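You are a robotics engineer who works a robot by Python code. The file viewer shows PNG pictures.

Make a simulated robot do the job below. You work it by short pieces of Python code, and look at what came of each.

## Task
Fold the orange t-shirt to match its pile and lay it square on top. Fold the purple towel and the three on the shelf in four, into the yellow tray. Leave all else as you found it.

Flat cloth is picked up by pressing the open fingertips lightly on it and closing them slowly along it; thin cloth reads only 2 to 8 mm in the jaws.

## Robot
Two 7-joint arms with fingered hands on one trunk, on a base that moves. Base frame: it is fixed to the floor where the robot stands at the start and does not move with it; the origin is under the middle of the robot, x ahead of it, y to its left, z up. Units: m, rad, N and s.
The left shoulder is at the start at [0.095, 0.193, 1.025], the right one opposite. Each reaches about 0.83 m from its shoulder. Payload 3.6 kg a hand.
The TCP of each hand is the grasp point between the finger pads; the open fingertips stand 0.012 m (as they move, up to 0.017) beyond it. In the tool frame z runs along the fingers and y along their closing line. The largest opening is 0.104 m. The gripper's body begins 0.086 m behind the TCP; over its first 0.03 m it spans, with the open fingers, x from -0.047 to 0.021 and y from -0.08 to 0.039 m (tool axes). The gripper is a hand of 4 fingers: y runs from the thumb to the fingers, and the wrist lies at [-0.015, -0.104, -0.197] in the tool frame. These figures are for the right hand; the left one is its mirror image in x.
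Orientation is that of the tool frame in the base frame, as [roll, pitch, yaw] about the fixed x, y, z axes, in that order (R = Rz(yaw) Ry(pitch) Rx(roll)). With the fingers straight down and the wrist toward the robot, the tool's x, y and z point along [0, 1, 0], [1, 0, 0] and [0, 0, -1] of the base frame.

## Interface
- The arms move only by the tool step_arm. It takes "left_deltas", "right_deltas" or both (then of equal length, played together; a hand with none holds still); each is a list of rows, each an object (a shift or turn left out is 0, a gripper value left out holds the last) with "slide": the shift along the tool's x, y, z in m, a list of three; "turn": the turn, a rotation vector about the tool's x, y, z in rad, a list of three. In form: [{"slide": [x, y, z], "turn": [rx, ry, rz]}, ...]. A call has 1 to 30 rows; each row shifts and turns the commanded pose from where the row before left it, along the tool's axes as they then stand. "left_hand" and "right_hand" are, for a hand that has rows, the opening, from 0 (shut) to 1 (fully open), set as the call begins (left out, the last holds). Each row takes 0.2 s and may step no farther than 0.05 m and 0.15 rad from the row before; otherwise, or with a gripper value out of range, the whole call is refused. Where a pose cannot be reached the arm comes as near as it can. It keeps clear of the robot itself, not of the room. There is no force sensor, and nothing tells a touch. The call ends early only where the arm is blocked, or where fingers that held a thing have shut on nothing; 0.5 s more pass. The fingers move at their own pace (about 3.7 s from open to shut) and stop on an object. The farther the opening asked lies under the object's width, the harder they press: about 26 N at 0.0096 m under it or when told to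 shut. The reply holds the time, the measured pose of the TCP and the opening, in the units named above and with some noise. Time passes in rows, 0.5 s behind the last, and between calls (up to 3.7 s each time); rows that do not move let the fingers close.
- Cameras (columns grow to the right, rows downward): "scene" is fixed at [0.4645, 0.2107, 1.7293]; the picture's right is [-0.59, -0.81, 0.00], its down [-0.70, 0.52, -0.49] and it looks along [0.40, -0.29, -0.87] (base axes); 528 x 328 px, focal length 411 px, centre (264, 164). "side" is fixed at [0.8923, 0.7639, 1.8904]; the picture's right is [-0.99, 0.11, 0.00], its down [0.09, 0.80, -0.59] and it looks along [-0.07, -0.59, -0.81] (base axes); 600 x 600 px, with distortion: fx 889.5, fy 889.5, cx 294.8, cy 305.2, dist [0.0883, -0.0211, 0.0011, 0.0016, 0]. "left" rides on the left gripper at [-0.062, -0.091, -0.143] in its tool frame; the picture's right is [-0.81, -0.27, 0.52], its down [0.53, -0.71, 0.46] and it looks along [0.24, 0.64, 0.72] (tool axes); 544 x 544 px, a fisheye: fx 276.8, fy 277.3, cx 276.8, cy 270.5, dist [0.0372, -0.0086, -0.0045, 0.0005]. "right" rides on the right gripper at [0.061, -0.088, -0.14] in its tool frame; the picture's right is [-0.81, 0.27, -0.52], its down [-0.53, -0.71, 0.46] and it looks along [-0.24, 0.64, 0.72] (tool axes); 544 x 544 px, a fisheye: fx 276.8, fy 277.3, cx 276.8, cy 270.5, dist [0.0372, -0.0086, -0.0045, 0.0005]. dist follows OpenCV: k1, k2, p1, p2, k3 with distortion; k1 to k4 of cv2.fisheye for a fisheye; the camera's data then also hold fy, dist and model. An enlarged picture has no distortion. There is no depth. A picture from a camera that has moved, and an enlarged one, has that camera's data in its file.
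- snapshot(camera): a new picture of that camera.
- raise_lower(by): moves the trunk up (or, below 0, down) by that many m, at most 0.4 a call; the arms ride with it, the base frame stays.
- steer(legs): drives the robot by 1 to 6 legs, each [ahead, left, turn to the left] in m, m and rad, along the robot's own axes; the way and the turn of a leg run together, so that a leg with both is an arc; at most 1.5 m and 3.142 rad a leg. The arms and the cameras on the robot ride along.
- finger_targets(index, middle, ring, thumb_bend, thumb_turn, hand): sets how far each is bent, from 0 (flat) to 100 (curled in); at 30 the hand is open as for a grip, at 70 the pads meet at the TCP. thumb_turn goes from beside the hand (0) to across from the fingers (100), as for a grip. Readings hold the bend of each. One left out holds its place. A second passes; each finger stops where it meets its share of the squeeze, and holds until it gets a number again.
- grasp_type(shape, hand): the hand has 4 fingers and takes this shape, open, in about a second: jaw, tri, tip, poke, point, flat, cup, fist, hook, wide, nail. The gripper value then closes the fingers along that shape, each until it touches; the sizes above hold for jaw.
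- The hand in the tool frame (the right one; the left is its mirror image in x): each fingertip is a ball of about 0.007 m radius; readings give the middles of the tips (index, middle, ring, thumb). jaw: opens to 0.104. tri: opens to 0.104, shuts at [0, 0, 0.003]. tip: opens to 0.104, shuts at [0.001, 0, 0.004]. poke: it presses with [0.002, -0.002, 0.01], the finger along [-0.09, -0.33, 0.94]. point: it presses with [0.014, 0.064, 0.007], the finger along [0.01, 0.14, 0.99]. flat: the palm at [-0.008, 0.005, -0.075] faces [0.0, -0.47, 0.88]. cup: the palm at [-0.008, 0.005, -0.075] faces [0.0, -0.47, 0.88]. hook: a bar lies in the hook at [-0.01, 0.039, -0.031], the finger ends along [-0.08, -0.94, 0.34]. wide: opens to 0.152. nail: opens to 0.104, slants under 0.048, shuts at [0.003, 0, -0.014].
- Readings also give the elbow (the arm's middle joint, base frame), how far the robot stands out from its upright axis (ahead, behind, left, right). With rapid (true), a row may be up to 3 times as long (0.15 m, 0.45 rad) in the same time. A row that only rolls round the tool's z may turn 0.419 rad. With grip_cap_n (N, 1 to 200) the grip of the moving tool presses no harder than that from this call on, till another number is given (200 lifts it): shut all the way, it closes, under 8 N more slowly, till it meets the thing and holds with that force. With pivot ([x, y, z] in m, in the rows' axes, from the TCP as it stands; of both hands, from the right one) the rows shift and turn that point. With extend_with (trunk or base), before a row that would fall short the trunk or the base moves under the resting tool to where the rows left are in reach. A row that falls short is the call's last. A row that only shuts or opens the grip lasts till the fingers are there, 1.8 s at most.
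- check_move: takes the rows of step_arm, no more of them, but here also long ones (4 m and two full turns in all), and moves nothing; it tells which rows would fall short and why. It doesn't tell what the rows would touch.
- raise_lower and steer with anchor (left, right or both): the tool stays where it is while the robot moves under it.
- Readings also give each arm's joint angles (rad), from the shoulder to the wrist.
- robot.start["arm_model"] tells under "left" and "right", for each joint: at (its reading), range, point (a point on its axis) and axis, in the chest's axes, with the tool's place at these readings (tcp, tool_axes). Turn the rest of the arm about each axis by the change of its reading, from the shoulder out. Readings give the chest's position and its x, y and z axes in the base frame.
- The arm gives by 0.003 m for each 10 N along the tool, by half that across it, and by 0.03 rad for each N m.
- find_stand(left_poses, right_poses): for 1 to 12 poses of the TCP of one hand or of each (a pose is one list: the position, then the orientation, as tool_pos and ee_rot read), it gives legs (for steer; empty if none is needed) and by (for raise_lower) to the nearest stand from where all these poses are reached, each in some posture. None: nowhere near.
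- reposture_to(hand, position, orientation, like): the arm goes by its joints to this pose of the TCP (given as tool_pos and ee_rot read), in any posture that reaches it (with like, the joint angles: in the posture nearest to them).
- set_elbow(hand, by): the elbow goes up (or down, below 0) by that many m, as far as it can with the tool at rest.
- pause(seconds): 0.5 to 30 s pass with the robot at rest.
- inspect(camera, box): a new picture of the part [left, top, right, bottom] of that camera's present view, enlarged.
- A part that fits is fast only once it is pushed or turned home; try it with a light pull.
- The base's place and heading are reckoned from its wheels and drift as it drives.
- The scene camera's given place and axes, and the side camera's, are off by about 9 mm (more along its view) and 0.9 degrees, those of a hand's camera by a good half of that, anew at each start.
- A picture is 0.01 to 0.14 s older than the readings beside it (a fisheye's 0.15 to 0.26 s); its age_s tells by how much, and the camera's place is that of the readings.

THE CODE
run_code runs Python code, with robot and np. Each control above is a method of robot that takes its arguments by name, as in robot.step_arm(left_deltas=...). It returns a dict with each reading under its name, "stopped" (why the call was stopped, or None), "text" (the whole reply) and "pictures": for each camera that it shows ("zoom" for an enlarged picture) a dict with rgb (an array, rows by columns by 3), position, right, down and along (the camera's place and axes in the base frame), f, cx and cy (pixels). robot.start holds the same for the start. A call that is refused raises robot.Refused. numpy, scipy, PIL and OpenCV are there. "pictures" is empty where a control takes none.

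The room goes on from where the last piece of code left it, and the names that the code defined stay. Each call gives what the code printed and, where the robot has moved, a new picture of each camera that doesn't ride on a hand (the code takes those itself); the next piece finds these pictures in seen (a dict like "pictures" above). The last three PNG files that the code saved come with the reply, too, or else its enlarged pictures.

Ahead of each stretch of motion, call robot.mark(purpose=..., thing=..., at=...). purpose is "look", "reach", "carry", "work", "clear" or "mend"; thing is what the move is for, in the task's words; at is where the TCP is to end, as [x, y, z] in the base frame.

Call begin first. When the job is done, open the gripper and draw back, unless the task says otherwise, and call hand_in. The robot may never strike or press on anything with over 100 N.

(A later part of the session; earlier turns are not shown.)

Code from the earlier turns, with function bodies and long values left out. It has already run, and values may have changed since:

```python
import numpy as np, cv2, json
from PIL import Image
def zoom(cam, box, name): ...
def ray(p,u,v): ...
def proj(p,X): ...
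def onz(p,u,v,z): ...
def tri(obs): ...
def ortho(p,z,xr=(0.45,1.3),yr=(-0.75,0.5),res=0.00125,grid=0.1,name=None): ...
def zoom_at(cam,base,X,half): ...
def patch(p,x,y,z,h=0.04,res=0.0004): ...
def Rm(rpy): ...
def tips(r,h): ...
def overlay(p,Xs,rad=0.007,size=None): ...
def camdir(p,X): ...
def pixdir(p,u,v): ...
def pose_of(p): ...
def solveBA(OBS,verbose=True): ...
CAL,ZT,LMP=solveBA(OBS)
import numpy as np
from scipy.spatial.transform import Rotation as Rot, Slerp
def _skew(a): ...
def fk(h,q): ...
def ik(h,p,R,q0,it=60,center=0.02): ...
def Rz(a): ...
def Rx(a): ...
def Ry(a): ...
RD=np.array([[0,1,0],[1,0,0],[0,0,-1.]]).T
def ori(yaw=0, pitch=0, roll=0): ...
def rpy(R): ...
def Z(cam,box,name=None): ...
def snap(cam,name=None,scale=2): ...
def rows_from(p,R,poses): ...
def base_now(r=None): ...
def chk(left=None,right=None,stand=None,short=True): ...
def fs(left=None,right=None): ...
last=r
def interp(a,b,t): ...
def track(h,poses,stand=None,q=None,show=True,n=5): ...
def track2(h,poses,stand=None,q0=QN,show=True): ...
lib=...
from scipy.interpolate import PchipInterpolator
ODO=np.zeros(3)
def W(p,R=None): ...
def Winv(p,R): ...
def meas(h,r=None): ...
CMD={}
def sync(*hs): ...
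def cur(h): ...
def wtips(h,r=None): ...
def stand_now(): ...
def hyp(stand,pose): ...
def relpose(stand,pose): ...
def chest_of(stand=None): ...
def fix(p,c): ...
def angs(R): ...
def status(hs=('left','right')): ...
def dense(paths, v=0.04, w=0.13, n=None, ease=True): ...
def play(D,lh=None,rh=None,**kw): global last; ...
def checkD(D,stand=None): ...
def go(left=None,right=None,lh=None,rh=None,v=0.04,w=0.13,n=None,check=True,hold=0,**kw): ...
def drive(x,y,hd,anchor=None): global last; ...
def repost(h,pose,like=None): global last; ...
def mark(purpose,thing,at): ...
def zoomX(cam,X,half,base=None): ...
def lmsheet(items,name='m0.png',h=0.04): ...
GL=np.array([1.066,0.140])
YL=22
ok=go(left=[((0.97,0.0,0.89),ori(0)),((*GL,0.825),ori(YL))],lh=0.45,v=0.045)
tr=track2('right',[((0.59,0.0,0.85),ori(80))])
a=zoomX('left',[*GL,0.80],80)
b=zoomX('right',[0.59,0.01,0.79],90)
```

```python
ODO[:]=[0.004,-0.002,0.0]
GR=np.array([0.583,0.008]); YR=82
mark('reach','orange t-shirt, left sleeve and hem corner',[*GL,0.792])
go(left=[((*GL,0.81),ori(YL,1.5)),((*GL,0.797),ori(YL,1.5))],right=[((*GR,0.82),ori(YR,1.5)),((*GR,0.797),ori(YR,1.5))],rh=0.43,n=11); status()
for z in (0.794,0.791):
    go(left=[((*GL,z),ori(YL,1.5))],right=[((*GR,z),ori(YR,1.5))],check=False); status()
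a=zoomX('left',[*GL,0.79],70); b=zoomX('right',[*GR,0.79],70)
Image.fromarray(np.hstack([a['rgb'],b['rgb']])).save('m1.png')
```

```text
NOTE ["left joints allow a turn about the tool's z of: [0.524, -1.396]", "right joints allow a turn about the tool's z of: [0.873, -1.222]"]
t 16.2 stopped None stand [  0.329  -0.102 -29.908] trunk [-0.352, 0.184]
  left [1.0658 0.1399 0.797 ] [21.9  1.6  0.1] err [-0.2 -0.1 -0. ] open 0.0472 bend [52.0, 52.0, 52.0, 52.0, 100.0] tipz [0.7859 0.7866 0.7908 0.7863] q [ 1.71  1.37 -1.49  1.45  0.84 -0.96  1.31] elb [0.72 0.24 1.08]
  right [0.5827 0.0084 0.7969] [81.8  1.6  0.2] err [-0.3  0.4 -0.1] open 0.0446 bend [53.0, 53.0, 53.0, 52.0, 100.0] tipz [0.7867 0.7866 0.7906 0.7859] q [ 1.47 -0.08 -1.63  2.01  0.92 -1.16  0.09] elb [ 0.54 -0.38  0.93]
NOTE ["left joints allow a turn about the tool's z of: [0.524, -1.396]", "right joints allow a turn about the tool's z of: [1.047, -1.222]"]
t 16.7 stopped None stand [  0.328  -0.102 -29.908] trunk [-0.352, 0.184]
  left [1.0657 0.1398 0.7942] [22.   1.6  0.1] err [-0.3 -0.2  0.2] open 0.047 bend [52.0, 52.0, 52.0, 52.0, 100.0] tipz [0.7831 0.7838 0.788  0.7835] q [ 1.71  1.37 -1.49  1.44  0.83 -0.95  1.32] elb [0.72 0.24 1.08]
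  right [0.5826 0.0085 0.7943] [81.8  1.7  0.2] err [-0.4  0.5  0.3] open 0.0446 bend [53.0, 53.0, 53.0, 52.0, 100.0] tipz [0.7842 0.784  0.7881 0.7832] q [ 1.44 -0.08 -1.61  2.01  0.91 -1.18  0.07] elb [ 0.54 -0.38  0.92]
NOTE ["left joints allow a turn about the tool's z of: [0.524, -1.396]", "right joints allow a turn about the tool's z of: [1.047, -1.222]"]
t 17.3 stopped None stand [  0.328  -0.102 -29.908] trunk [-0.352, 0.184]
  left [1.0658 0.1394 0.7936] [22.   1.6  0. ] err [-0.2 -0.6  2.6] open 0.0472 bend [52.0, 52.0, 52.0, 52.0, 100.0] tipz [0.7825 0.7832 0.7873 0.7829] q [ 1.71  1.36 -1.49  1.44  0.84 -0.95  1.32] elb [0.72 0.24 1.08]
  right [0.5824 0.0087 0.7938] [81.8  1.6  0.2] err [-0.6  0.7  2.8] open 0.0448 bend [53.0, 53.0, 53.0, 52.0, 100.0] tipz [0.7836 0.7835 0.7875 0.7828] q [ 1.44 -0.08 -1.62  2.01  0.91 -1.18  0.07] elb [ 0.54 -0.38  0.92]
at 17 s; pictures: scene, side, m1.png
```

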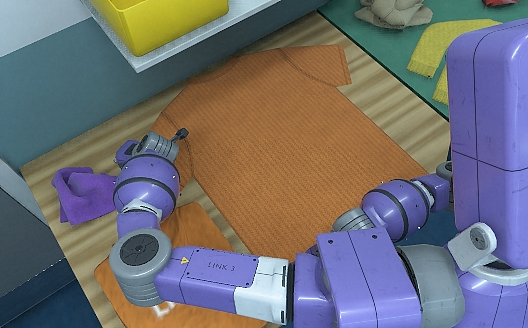

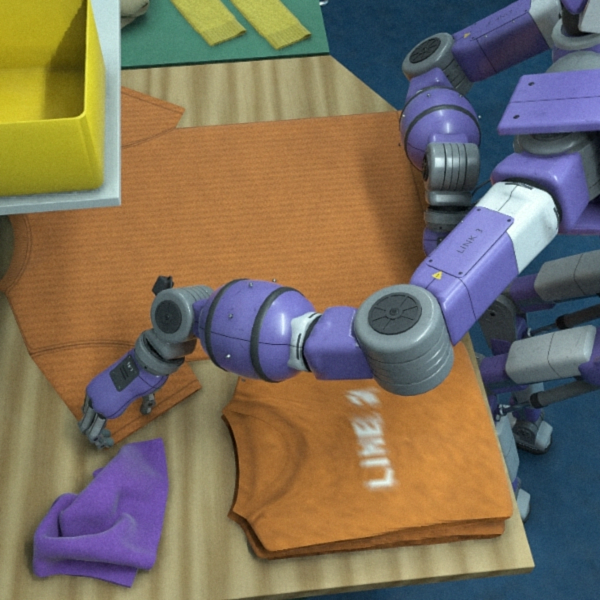

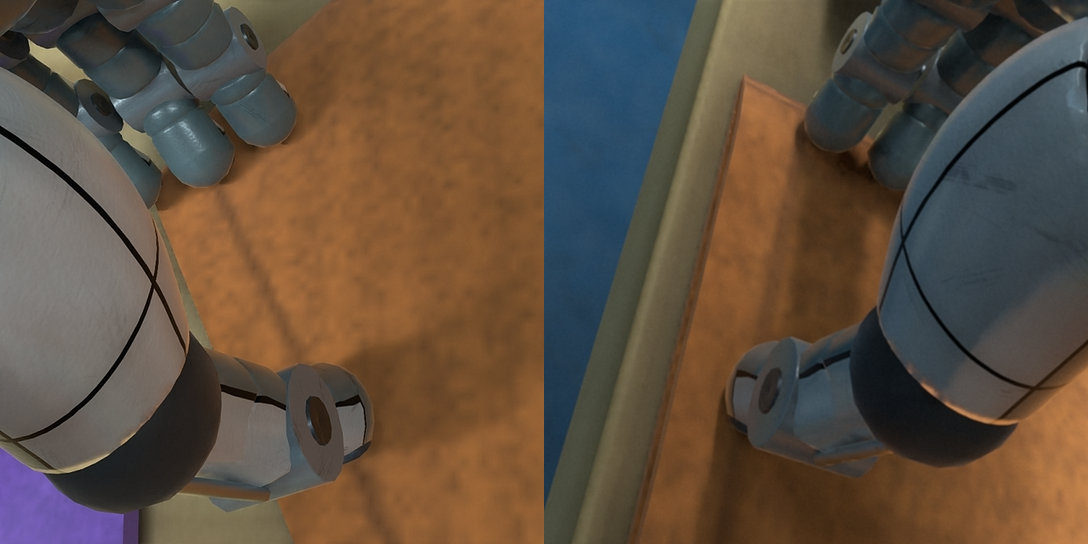

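```python
def _quiet(extra): return [l for l in extra if 'joints allow a turn' not in l]
src=open('lib3.py').read().replace("if extra: print('NOTE',extra)","extra=_quiet(extra)\n        if extra: print('NOTE',extra)")
i=src.index('def play('); j=src.index('def checkD'); exec(src[i:j])
def hv(yaw): return np.array([np.cos(np.radians(yaw)),np.sin(np.radians(yaw))])
GR2=GR-0.018*hv(YR)
mark('reach','orange t-shirt, left sleeve and hem corner',[*GL,0.792])
go(left=[((*GL,0.792),ori(YL,1.5))],right=[((*GR2,0.792),ori(YR,1.5))],lh=0,rh=0,n=8,hold=2,check=False); status()
def both(name='m1.png',half=70,dz=0.0):
    a=zoomX('left',meas('left')[0]-[0,0,dz],half); b=zoomX('right',meas('right')[0]-[0,0,dz],half)
    Image.fromarray(np.hstack([a['rgb'],b['rgb']])).save(name); return a,b
both();
```

```text
t 19.8 stopped None stand [  0.328  -0.102 -29.908] trunk [-0.352, 0.184]
  left [1.066  0.139  0.7938] [22.   1.6 -0.1] err [ 0.  -1.   1.8] open 0.0 bend [69.0, 71.0, 72.0, 70.0, 100.0] tipz [0.783  0.7821 0.7855 0.7825] q [ 1.71  1.36 -1.49  1.44  0.83 -0.95  1.32] elb [0.72 0.24 1.08]
  right [ 0.5798 -0.0088  0.7949] [81.9  1.8  0.1] err [-0.7  1.   2.9] open 0.0 bend [69.0, 70.0, 72.0, 70.0, 100.0] tipz [0.7832 0.7827 0.7875 0.7836] q [ 1.45 -0.02 -1.61  2.06  0.92 -1.18  0.06] elb [ 0.53 -0.4   0.92]
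at 20 s; pictures: scene, side, m1.png
```

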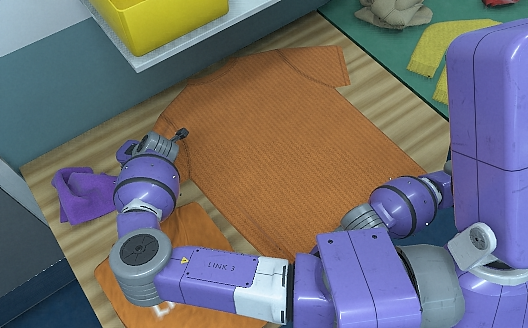

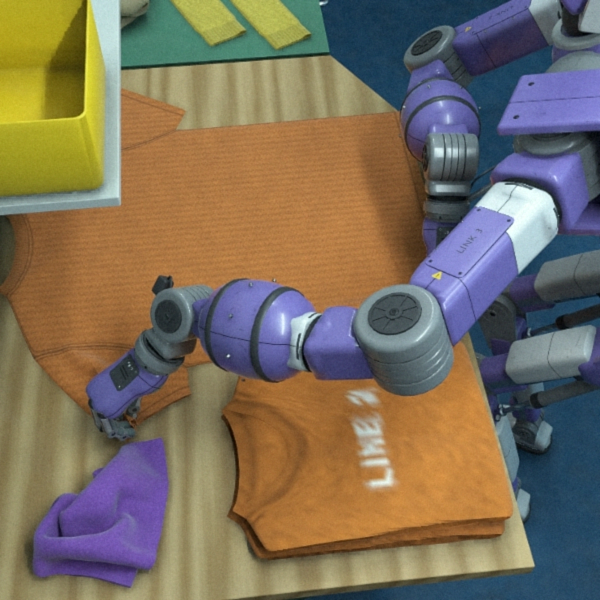

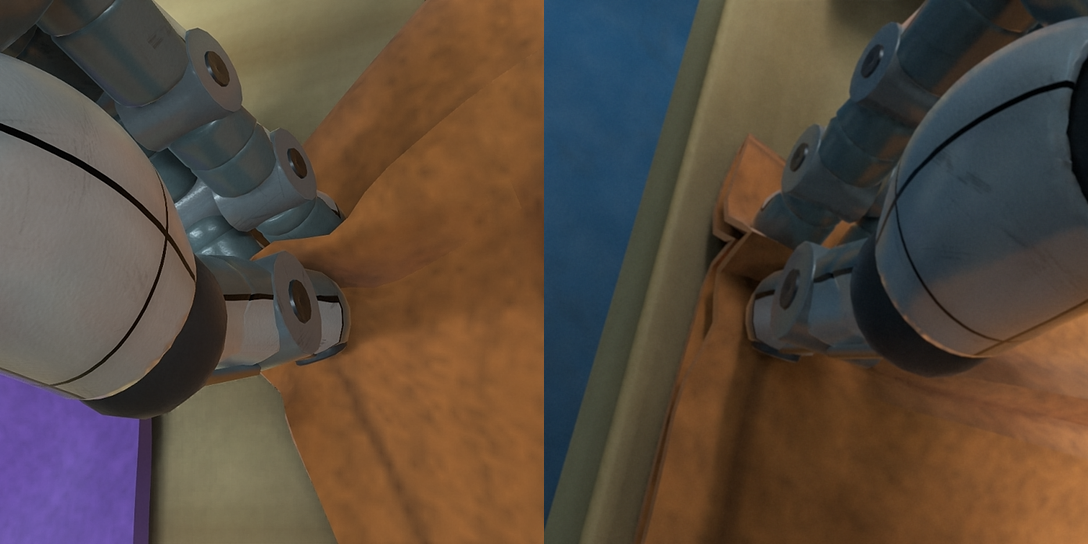

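```python
def body(h,pose,op=0.0):
    s=1 if h=='right' else -1; p,R_=pose; g=op/2+0.007
    pts={'cam':([0.061*s,-0.09,-0.142],0.022),'wrist':([-0.015*s,-0.104,-0.197],0.05),'thumbbase':([0.0,-0.045,-0.075],0.02),'thumb':([0,-g,0.003],0.007),'index':([0.006*s,g,0.004],0.007),'ring':([-0.028*s,g,0.0],0.007),'knuckle':([0.012*s,0.03,-0.07],0.012),'knuckle2':([-0.035*s,0.03,-0.07],0.012)}
    return {k:(np.array(p)+R_@np.array(v),r_) for k,(v,r_) in pts.items()}
def low(h,pose,op=0.0): return {k:round(float(x[2]-r_),3) for k,(x,r_) in body(h,pose,op).items()}
print(low('left',((1.066,-0.245,0.815),ori(-20,15,35)),0.03)); print(low('right',((0.583,-0.11,0.81),ori(90,30)),0.03))
Lp=[((1.066,0.125,0.83),ori(20,4,0)),((1.066,0.06,0.875),ori(12,10,5)),((1.066,-0.05,0.90),ori(0,15,14))]
Rp=[((0.581,-0.012,0.815),ori(83,4)),((0.582,-0.03,0.835),ori(85,8)),((0.583,-0.06,0.845),ori(87,15))]
L2=[((1.066,-0.17,0.875),ori(-12,15,26)),((1.066,-0.245,0.818),ori(-20,15,35))]
R2=[((0.583,-0.095,0.835),ori(89,24)),((0.583,-0.118,0.812),ori(90,30))]
print(chk(Lp+L2,Rp+R2))
mark('work','orange t-shirt, fold the left side in',L2[-1][0])
go(left=Lp,right=Rp,v=0.022); status()
a=snap('left'); b=snap('right'); Image.fromarray(np.hstack([a['rgb'],b['rgb']])).save('m0.png'); both();
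```

```text
{'cam': 0.848, 'wrist': 0.902, 'thumbbase': 0.843, 'thumb': 0.8, 'index': 0.807, 'ring': 0.829, 'knuckle': 0.86, 'knuckle2': 0.886}
{'cam': 0.866, 'wrist': 0.879, 'thumbbase': 0.832, 'thumb': 0.789, 'index': 0.811, 'ring': 0.814, 'knuckle': 0.874, 'knuckle2': 0.874}
every row is in reach
t 22.9 stopped None stand [  0.329  -0.102 -29.908] trunk [-0.352, 0.184]
  left [ 1.0665 -0.0503  0.9001] [ 0.1 15.2 14. ] err [ 0.5 -0.3  0.1] open 0.0 bend [69.0, 71.0, 72.0, 70.0, 100.0] tipz [0.8885 0.8926 0.8981 0.8867] q [ 1.89  1.08 -1.45  1.71  0.51 -1.4   1.23] elb [0.77 0.17 1.08]
  right [ 0.5824 -0.0594  0.8449] [86.8 15.3  0.2] err [-0.6  0.6 -0.1] open 0.0 bend [69.0, 70.0, 72.0, 70.0, 100.0] tipz [0.835  0.8341 0.8374 0.8326] q [ 1.46  0.25 -1.44  2.21  1.21 -1.   -0.24] elb [ 0.49 -0.48  0.93]
at 24 s; pictures: scene, side, m0.png, m1.png
```

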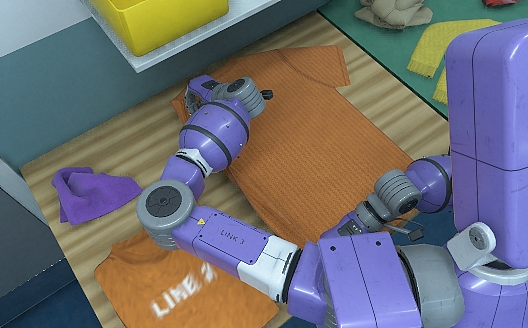

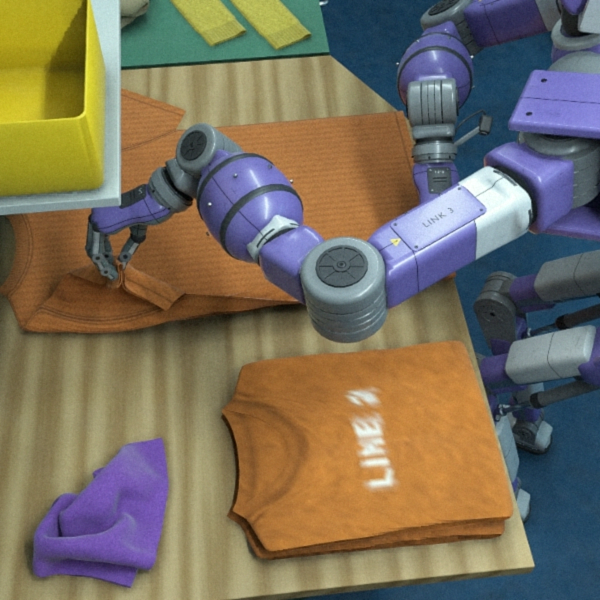

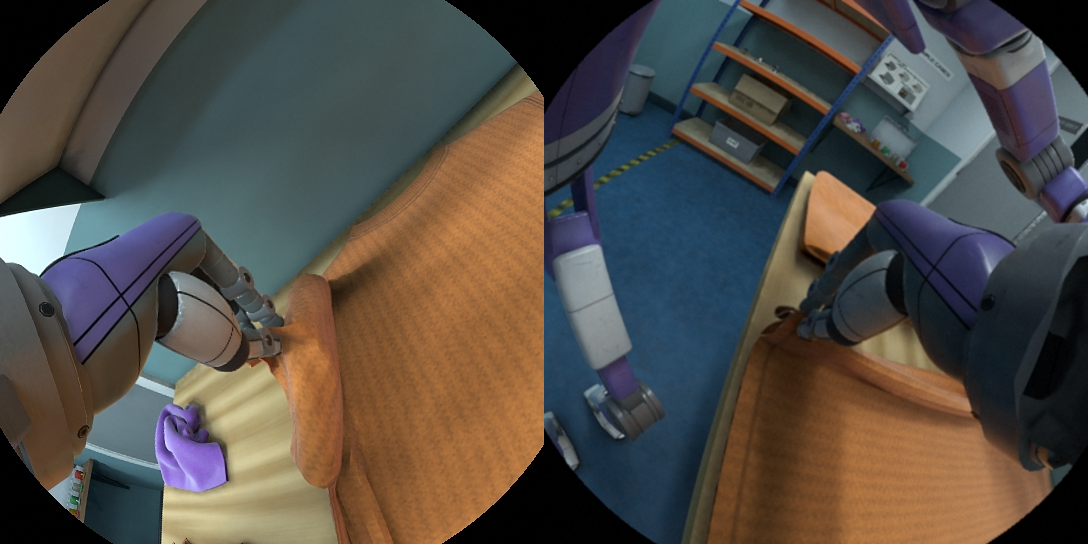

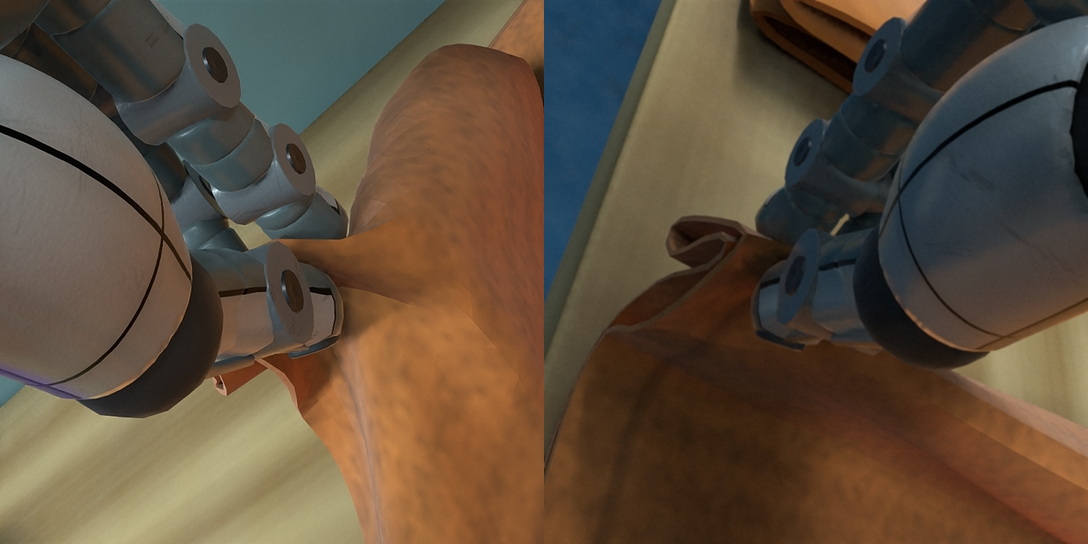

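```python
Z('side',[0,170,250,400],'m0.png'); Z('left',[230,230,480,544],'m1.png'); Z('scene',[150,60,400,300],'m2.png');
```

```text
at 28 s; pictures: m0.png, m1.png, m2.png
```

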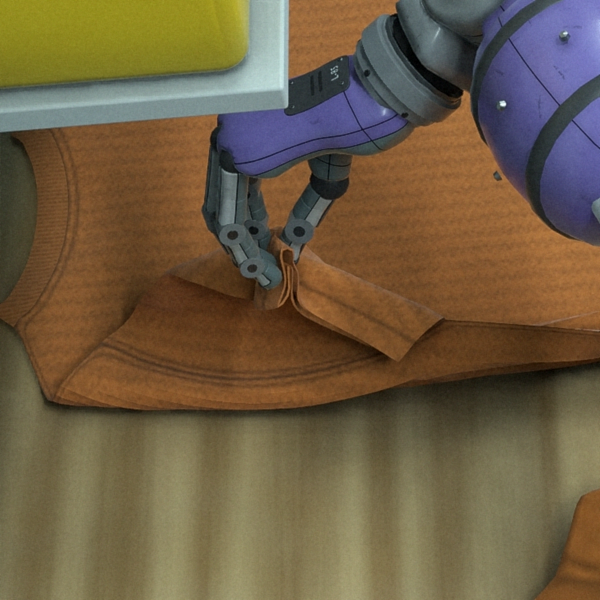

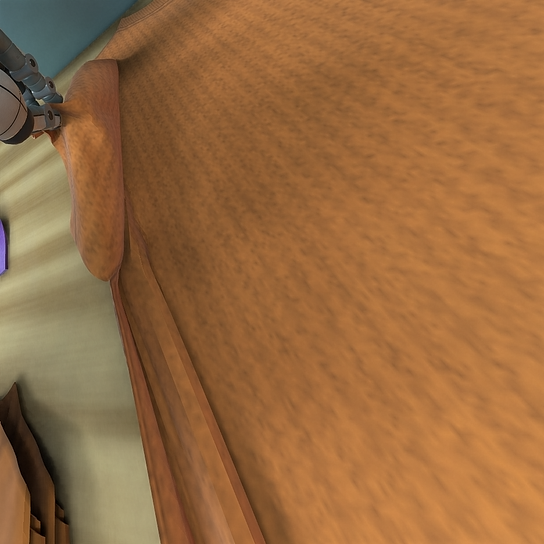

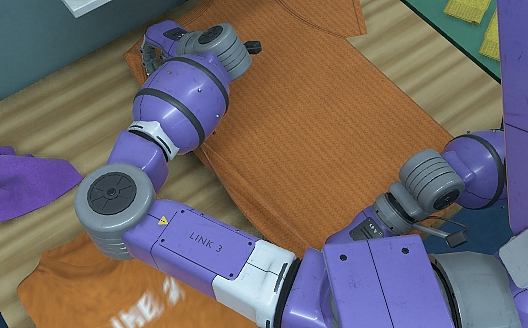

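```python
for yaw,pit,rol,z in [(-10,15,45,0.825),(-10,25,50,0.84),(0,25,55,0.845),(0,35,55,0.86),(10,30,60,0.86),(-20,20,50,0.835),(-25,25,60,0.85),(-35,20,60,0.85)]:
    P=((1.066,-0.235,z),ori(yaw,pit,rol))
    Lq=[((1.066,-0.16,0.885),ori(yaw/2,(15+pit)/2,(14+rol)/2)),P]
    print((yaw,pit,rol),'x axis',P[1][:,0].round(2),'cam',low('left',P)['cam'],chk(Lq,R2)[:120])
```

```text
(-10, 15, 45) x axis [-0.06  0.73  0.68] cam 0.835 every row is in reach
(-10, 25, 50) x axis [-0.21  0.69  0.69] cam 0.82 every row is in reach
(0, 25, 55) x axis [-0.35  0.57  0.74] cam 0.813 left hand would fall short: row 2 (row 2: the arm is stretched; short by 0.017 m and 0.07 rad; the last pose is in reach
(0, 35, 55) x axis [-0.47  0.57  0.67] cam 0.812 left hand would fall short: row 2 (row 2: the arm is stretched; short by 0.013 m and 0.07 rad; the last pose is in reach
(10, 30, 60) x axis [-0.51  0.42  0.75] cam 0.809 left hand would fall short: row 2 (row 2: the arm is stretched; short by 0.039 m and 0.227 rad; the last pose is in reac
(-20, 20, 50) x axis [-0.03  0.69  0.72] cam 0.824 every row is in reach
(-25, 25, 60) x axis [-0.12  0.61  0.78] cam 0.806 every row is in reach
(-35, 20, 60) x axis [0.04 0.58 0.81] cam 0.814 every row is in reach
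at 32 s; pictures: scene, side
```

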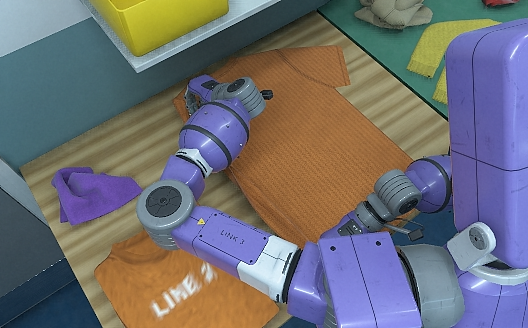

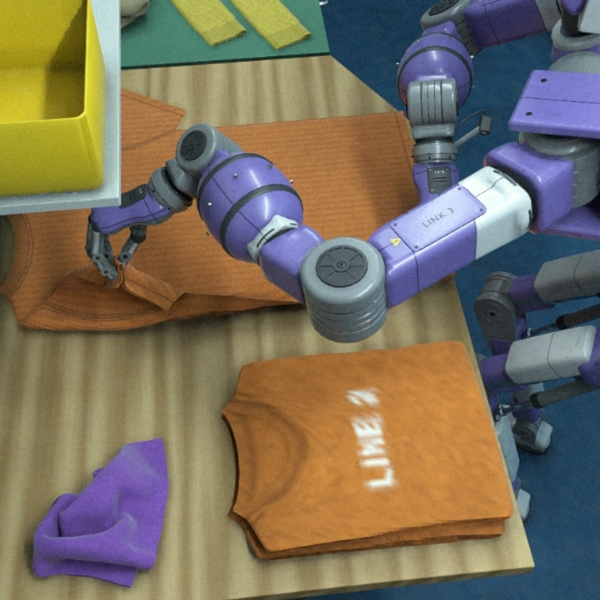

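```python
L2=[((1.066,-0.15,0.885),ori(-15,15,36)),((1.066,-0.232,0.84),ori(-30,15,60))]
R2=[((0.583,-0.09,0.835),ori(89,24)),((0.583,-0.112,0.818),ori(90,35))]
print(low('left',L2[-1]),low('right',R2[-1]))
go(left=L2,right=R2,v=0.022); status()
def views(z=0.787,xr=(0.5,1.3),yr=(-0.65,0.25),res=0.0013,cams=('side','scene'),name='m0.png',grid=0.05):
    ims=[]; out={}
    for c in cams:
        b=snap(c); out[c]=b
        if c in('side','scene'):
            uv=proj(b,[[x,y,z] for x in xr for y in yr]); H,Wd=b['rgb'].shape[:2]
            box=[max(0,uv[:,0].min()),max(0,uv[:,1].min()),min(Wd,uv[:,0].max()),min(H,uv[:,1].max())]
            if (box[2]-box[0])<0.8*Wd and (box[3]-box[1])<0.9*H: b=Z(c,box)
        ims.append(ortho(b,z,xr,yr,res,grid))
    Image.fromarray(np.hstack(ims)).save(name); return out
views(); a=snap('left'); b=snap('right'); Image.fromarray(np.hstack([a['rgb'],b['rgb']])).save('m1.png')
```

```text
{'cam': 0.812, 'wrist': 0.871, 'thumbbase': 0.845, 'thumb': 0.83, 'index': 0.828, 'ring': 0.858, 'knuckle': 0.86, 'knuckle2': 0.899} {'cam': 0.861, 'wrist': 0.87, 'thumbbase': 0.834, 'thumb': 0.805, 'index': 0.812, 'ring': 0.815, 'knuckle': 0.881, 'knuckle2': 0.881}
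t 35.7 stopped None stand [  0.329  -0.102 -29.908] trunk [-0.352, 0.184]
  left [ 1.0659 -0.2328  0.8401] [-30.2  14.8  60.2] err [-0.1 -0.8  0.1] open 0.0 bend [69.0, 71.0, 72.0, 70.0, 100.0] tipz [0.8261 0.8422 0.8547 0.8286] q [ 1.86  0.33 -1.81  1.11  0.14 -1.52  0.92] elb [ 0.78 -0.06  1.03]
  right [ 0.5827 -0.1124  0.8175] [89.9 35.1 -0.3] err [-0.3 -0.4 -0.5] open 0.0 bend [69.0, 70.0, 72.0, 70.0, 100.0] tipz [0.8087 0.808  0.8101 0.8027] q [ 1.24  0.54 -1.33  2.08  1.79 -0.8  -1.07] elb [ 0.4  -0.52  0.9 ]
at 37 s; pictures: scene, side, m0.png, m1.png
```

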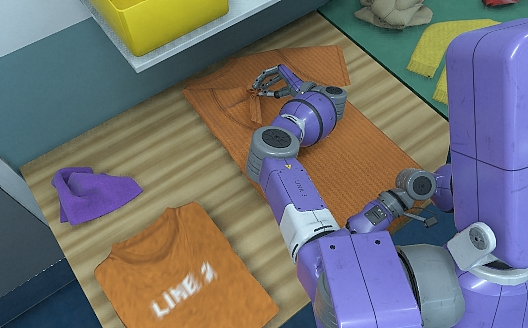

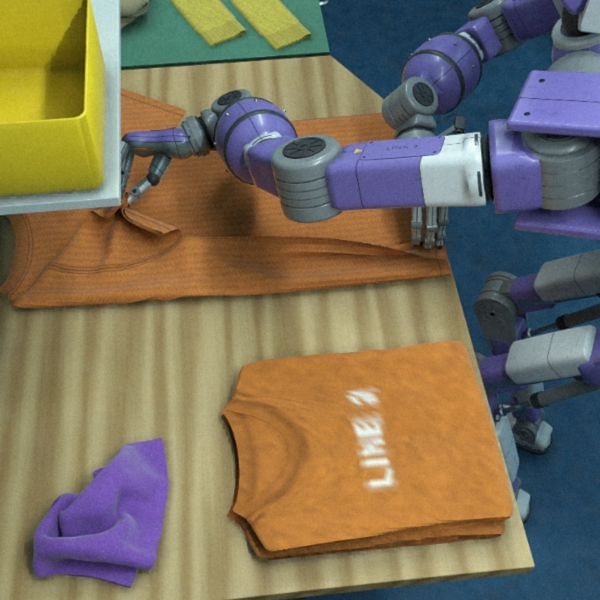

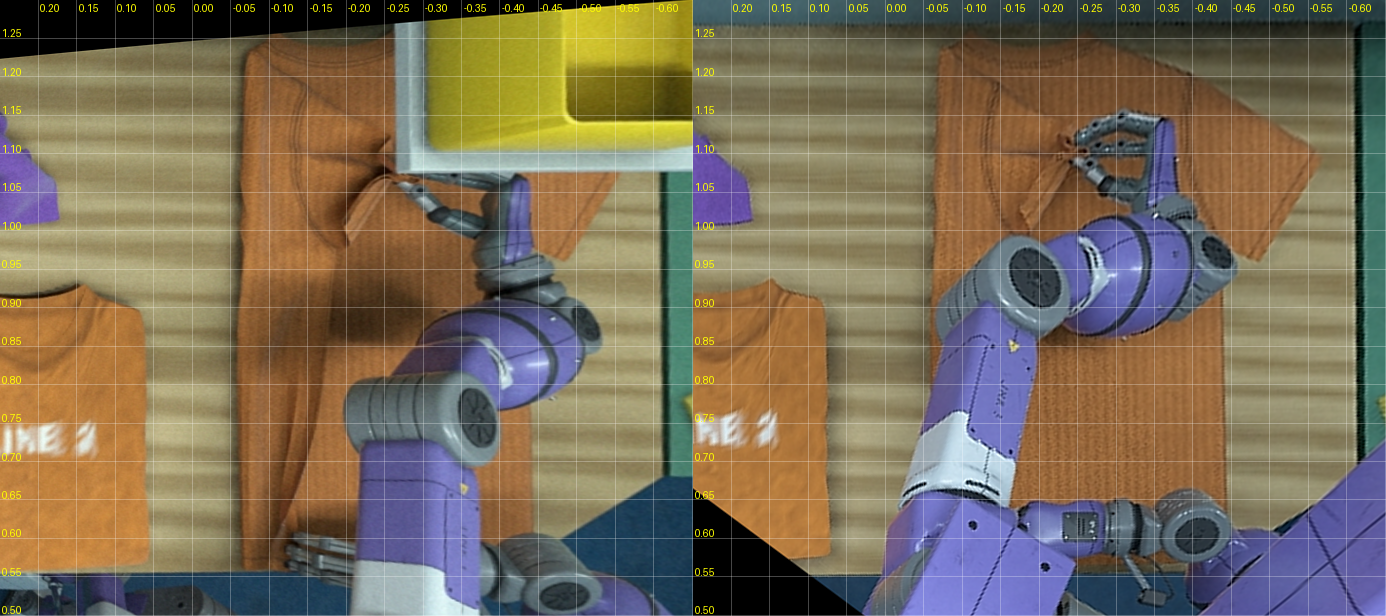

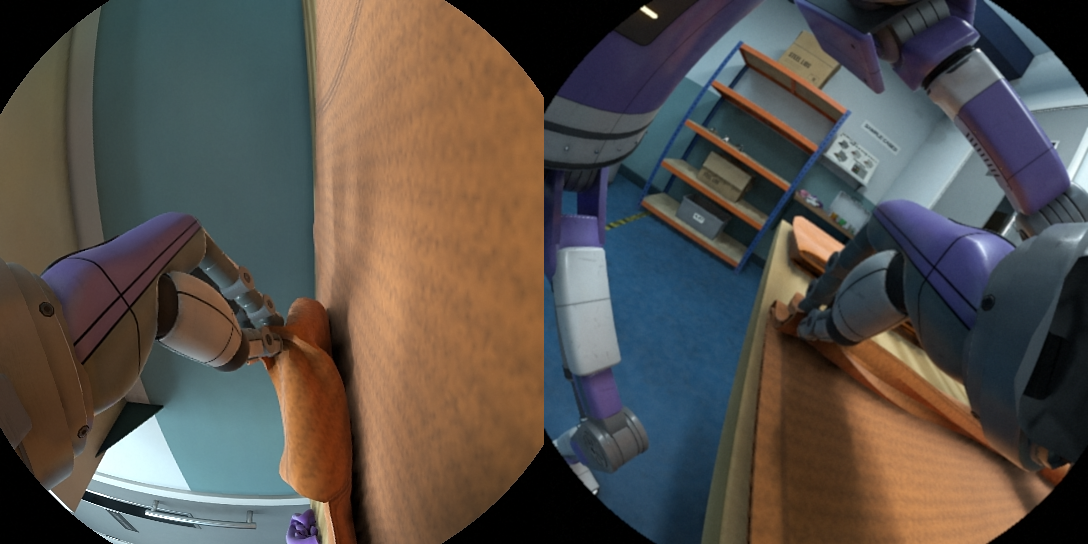

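```python
mark('clear','orange t-shirt',[1.03,-0.27,0.87])
go(left=[((1.066,-0.234,0.836),ori(-30,15,60))],right=[((0.583,-0.122,0.816),ori(90,33))],lh=0.3,rh=0.3,n=6,check=False); status()
both('m0.png',80); Z('side',[0,150,470,330],'m1.png');
```

```text
t 38.1 stopped None stand [  0.329  -0.102 -29.908] trunk [-0.352, 0.184]
  left [ 1.0662 -0.2339  0.8361] [-30.2  14.8  60. ] err [0.2 0.1 0.1] open 0.0317 bend [59.0, 58.0, 58.0, 58.0, 100.0] tipz [0.8278 0.8423 0.8584 0.8217] q [ 1.85  0.32 -1.81  1.09  0.14 -1.51  0.93] elb [ 0.78 -0.06  1.03]
  right [ 0.5827 -0.1217  0.8157] [89.8 33.   0. ] err [-0.3  0.3 -0.3] open 0.0322 bend [58.0, 58.0, 58.0, 58.0, 100.0] tipz [0.8177 0.8181 0.8218 0.7927] q [ 1.26  0.56 -1.33  2.09  1.78 -0.82 -1.04] elb [ 0.4  -0.52  0.91]
at 38 s; pictures: scene, side, m0.png, m1.png
```

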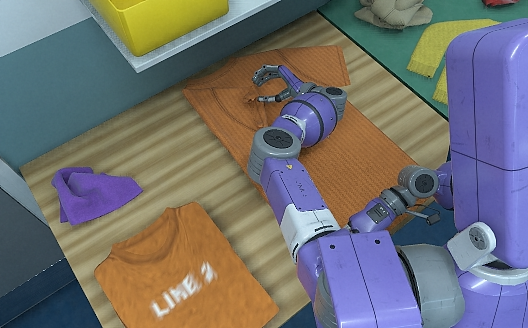

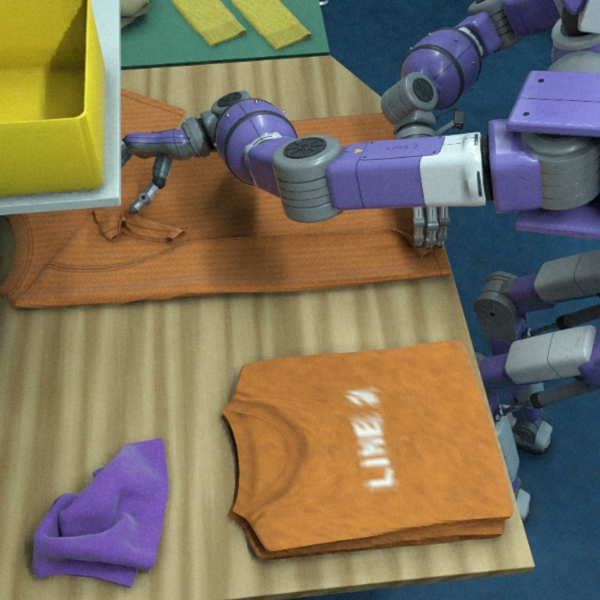

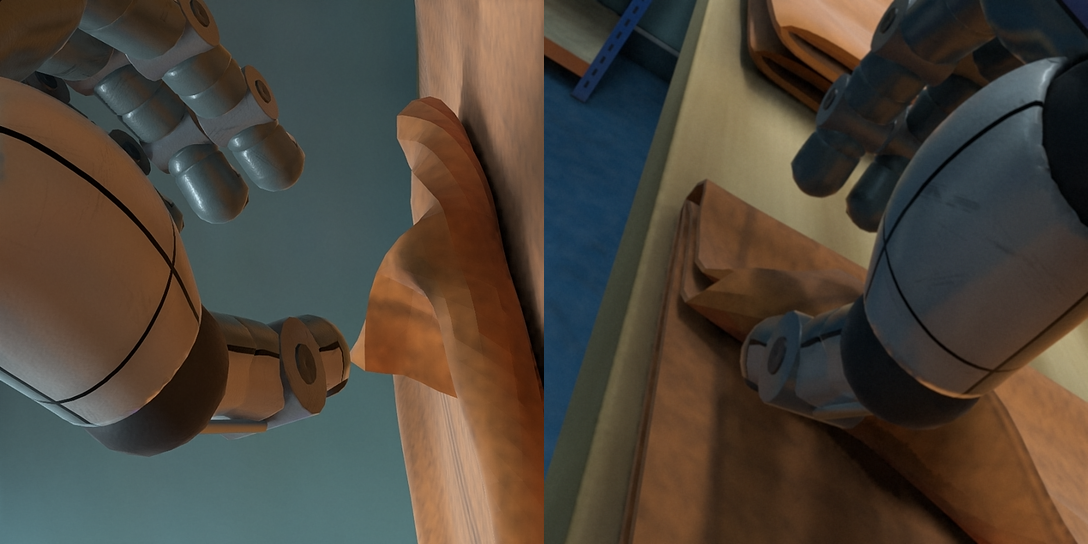

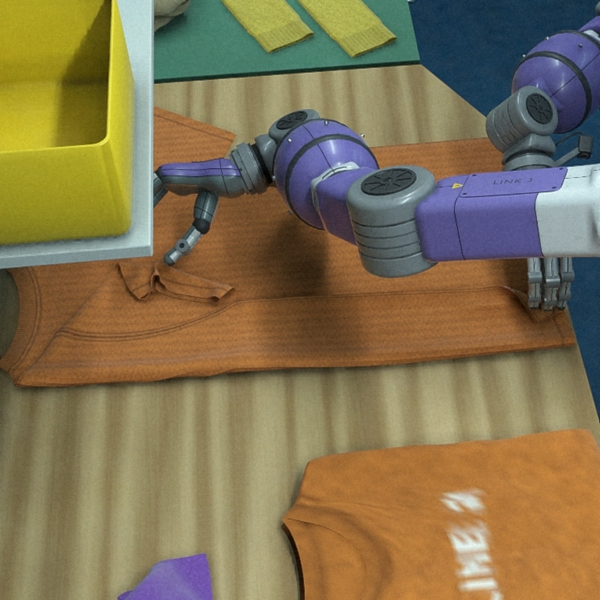

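```python
a=Z('side',[80,180,200,280]); b=Z('side',[370,190,470,290]); Image.fromarray(np.hstack([a['rgb'],b['rgb']])).save('m0.png')
Z('scene',[200,60,320,140],'m1.png')
im=ortho(a,0.797,(0.95,1.17),(-0.32,-0.10),0.0004,0.02,'m2.png')
```

```text
at 38 s; pictures: m0.png, m1.png, m2.png
```

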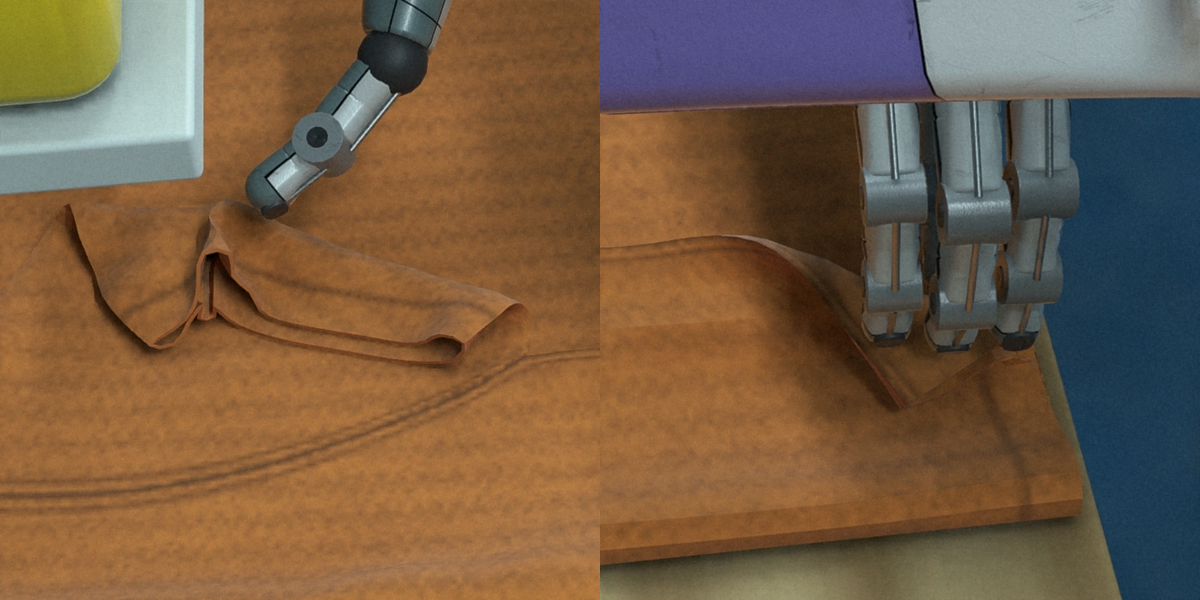

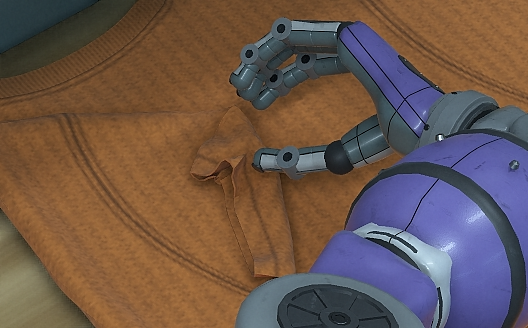

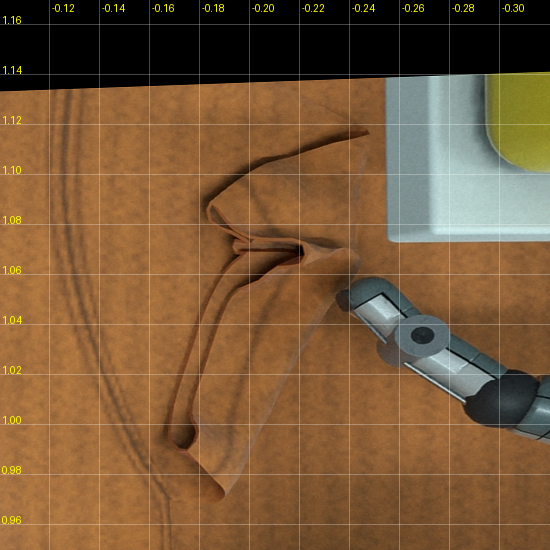

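```python
mark('work','orange t-shirt, smooth the cuff and hem corner',[1.09,-0.30,0.80])
go(left=[((1.062,-0.21,0.862),ori(-25,10,35)),((1.056,-0.155,0.845),ori(-20,4,8)),((1.054,-0.15,0.804),ori(-20,1,0))],
   right=[((0.587,-0.118,0.83),ori(90,20)),((0.592,-0.104,0.828),ori(88,5)),((0.594,-0.10,0.809),ori(86,-6))],v=0.03); status()
a=Z('side',[60,160,220,300]); b=Z('side',[350,170,490,300]); Image.fromarray(np.hstack([a['rgb'],b['rgb']])).save('m0.png'); both('m1.png',90);
```

```text
t 41.1 stopped None stand [  0.328  -0.102 -29.908] trunk [-0.352, 0.184]
  left [ 1.0542 -0.1503  0.8041] [-19.9   1.1   0.1] err [ 0.2 -0.3  0.1] open 0.0317 bend [59.0, 58.0, 58.0, 58.0, 100.0] tipz [0.7931 0.7945 0.7972 0.7937] q [ 1.77  0.92 -1.42  1.42  0.88 -0.92  0.87] elb [0.78 0.13 1.05]
  right [ 0.5935 -0.1001  0.8087] [85.9 -5.9 -0.2] err [-0.5 -0.1 -0.3] open 0.032 bend [58.0, 58.0, 58.0, 58.0, 100.0] tipz [0.7951 0.7957 0.8002 0.8008] q [ 1.64  0.15 -1.57  2.14  1.16 -1.22 -0.08] elb [ 0.53 -0.46  0.97]
at 41 s; pictures: scene, side, m0.png, m1.png
```

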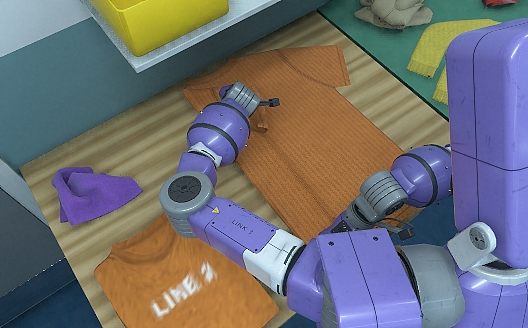

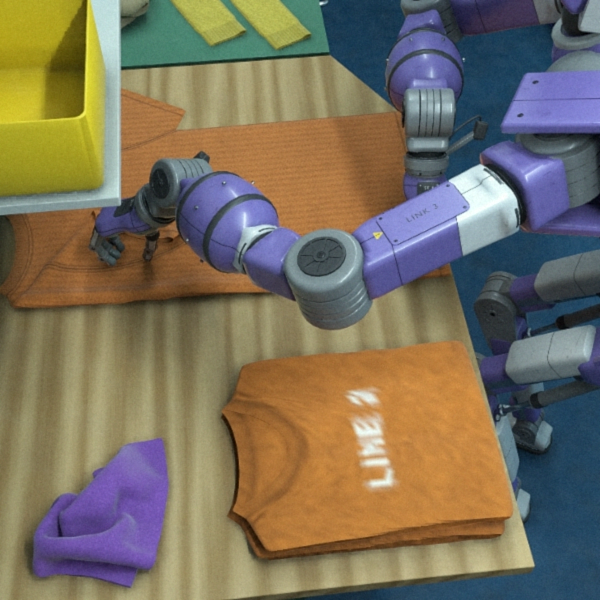

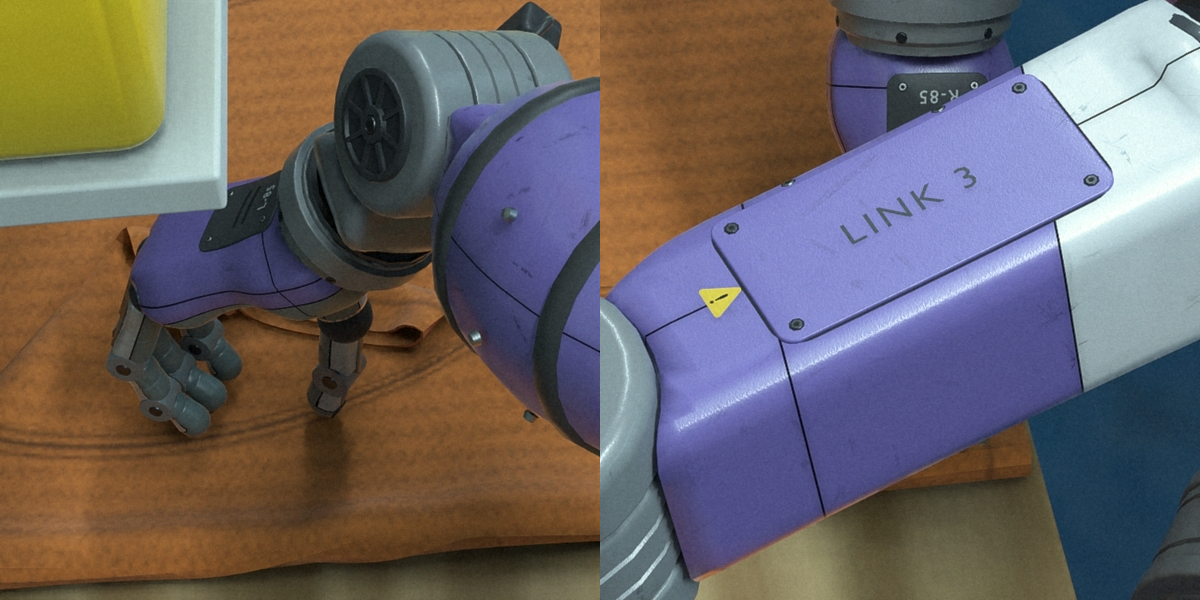

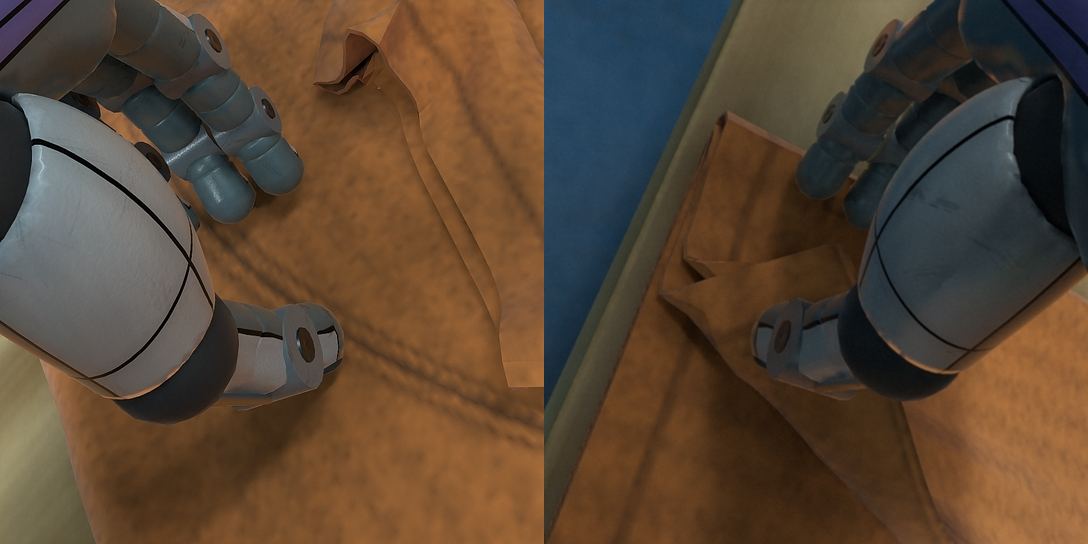

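```python
go(left=[((1.060,-0.175,0.802),ori(-20,1,0)),((1.078,-0.235,0.802),ori(-24,1,0)),((1.092,-0.285,0.806),ori(-28,3,0))],
   right=[((0.593,-0.115,0.805),ori(84,-6)),((0.578,-0.165,0.804),ori(80,-6)),((0.568,-0.205,0.806),ori(78,-6))],v=0.014); status()
a=Z('side',[60,140,220,300]); b=Z('side',[350,170,490,300]); Image.fromarray(np.hstack([a['rgb'],b['rgb']])).save('m0.png'); both('m1.png',110);
```

```text
t 44.0 stopped None stand [  0.328  -0.102 -29.908] trunk [-0.352, 0.184]
  left [ 1.0923 -0.2857  0.8059] [-28.1   3.   -0.1] err [ 0.3 -0.7 -0.1] open 0.0317 bend [59.0, 58.0, 58.0, 58.0, 100.0] tipz [0.7957 0.797  0.7997 0.7947] q [ 1.83  0.46 -1.37  0.83  0.99 -0.81  0.55] elb [ 0.8  -0.02  1.04]
  right [ 0.5668 -0.2043  0.8052] [77.8 -6.  -0.1] err [-1.2  0.7 -0.8] open 0.032 bend [58.0, 58.0, 58.0, 58.0, 100.0] tipz [0.7916 0.7921 0.7967 0.7973] q [ 1.63  0.56 -1.54  2.36  1.17 -1.16 -0.12] elb [ 0.45 -0.55  0.99]
at 44 s; pictures: scene, side, m0.png, m1.png
```

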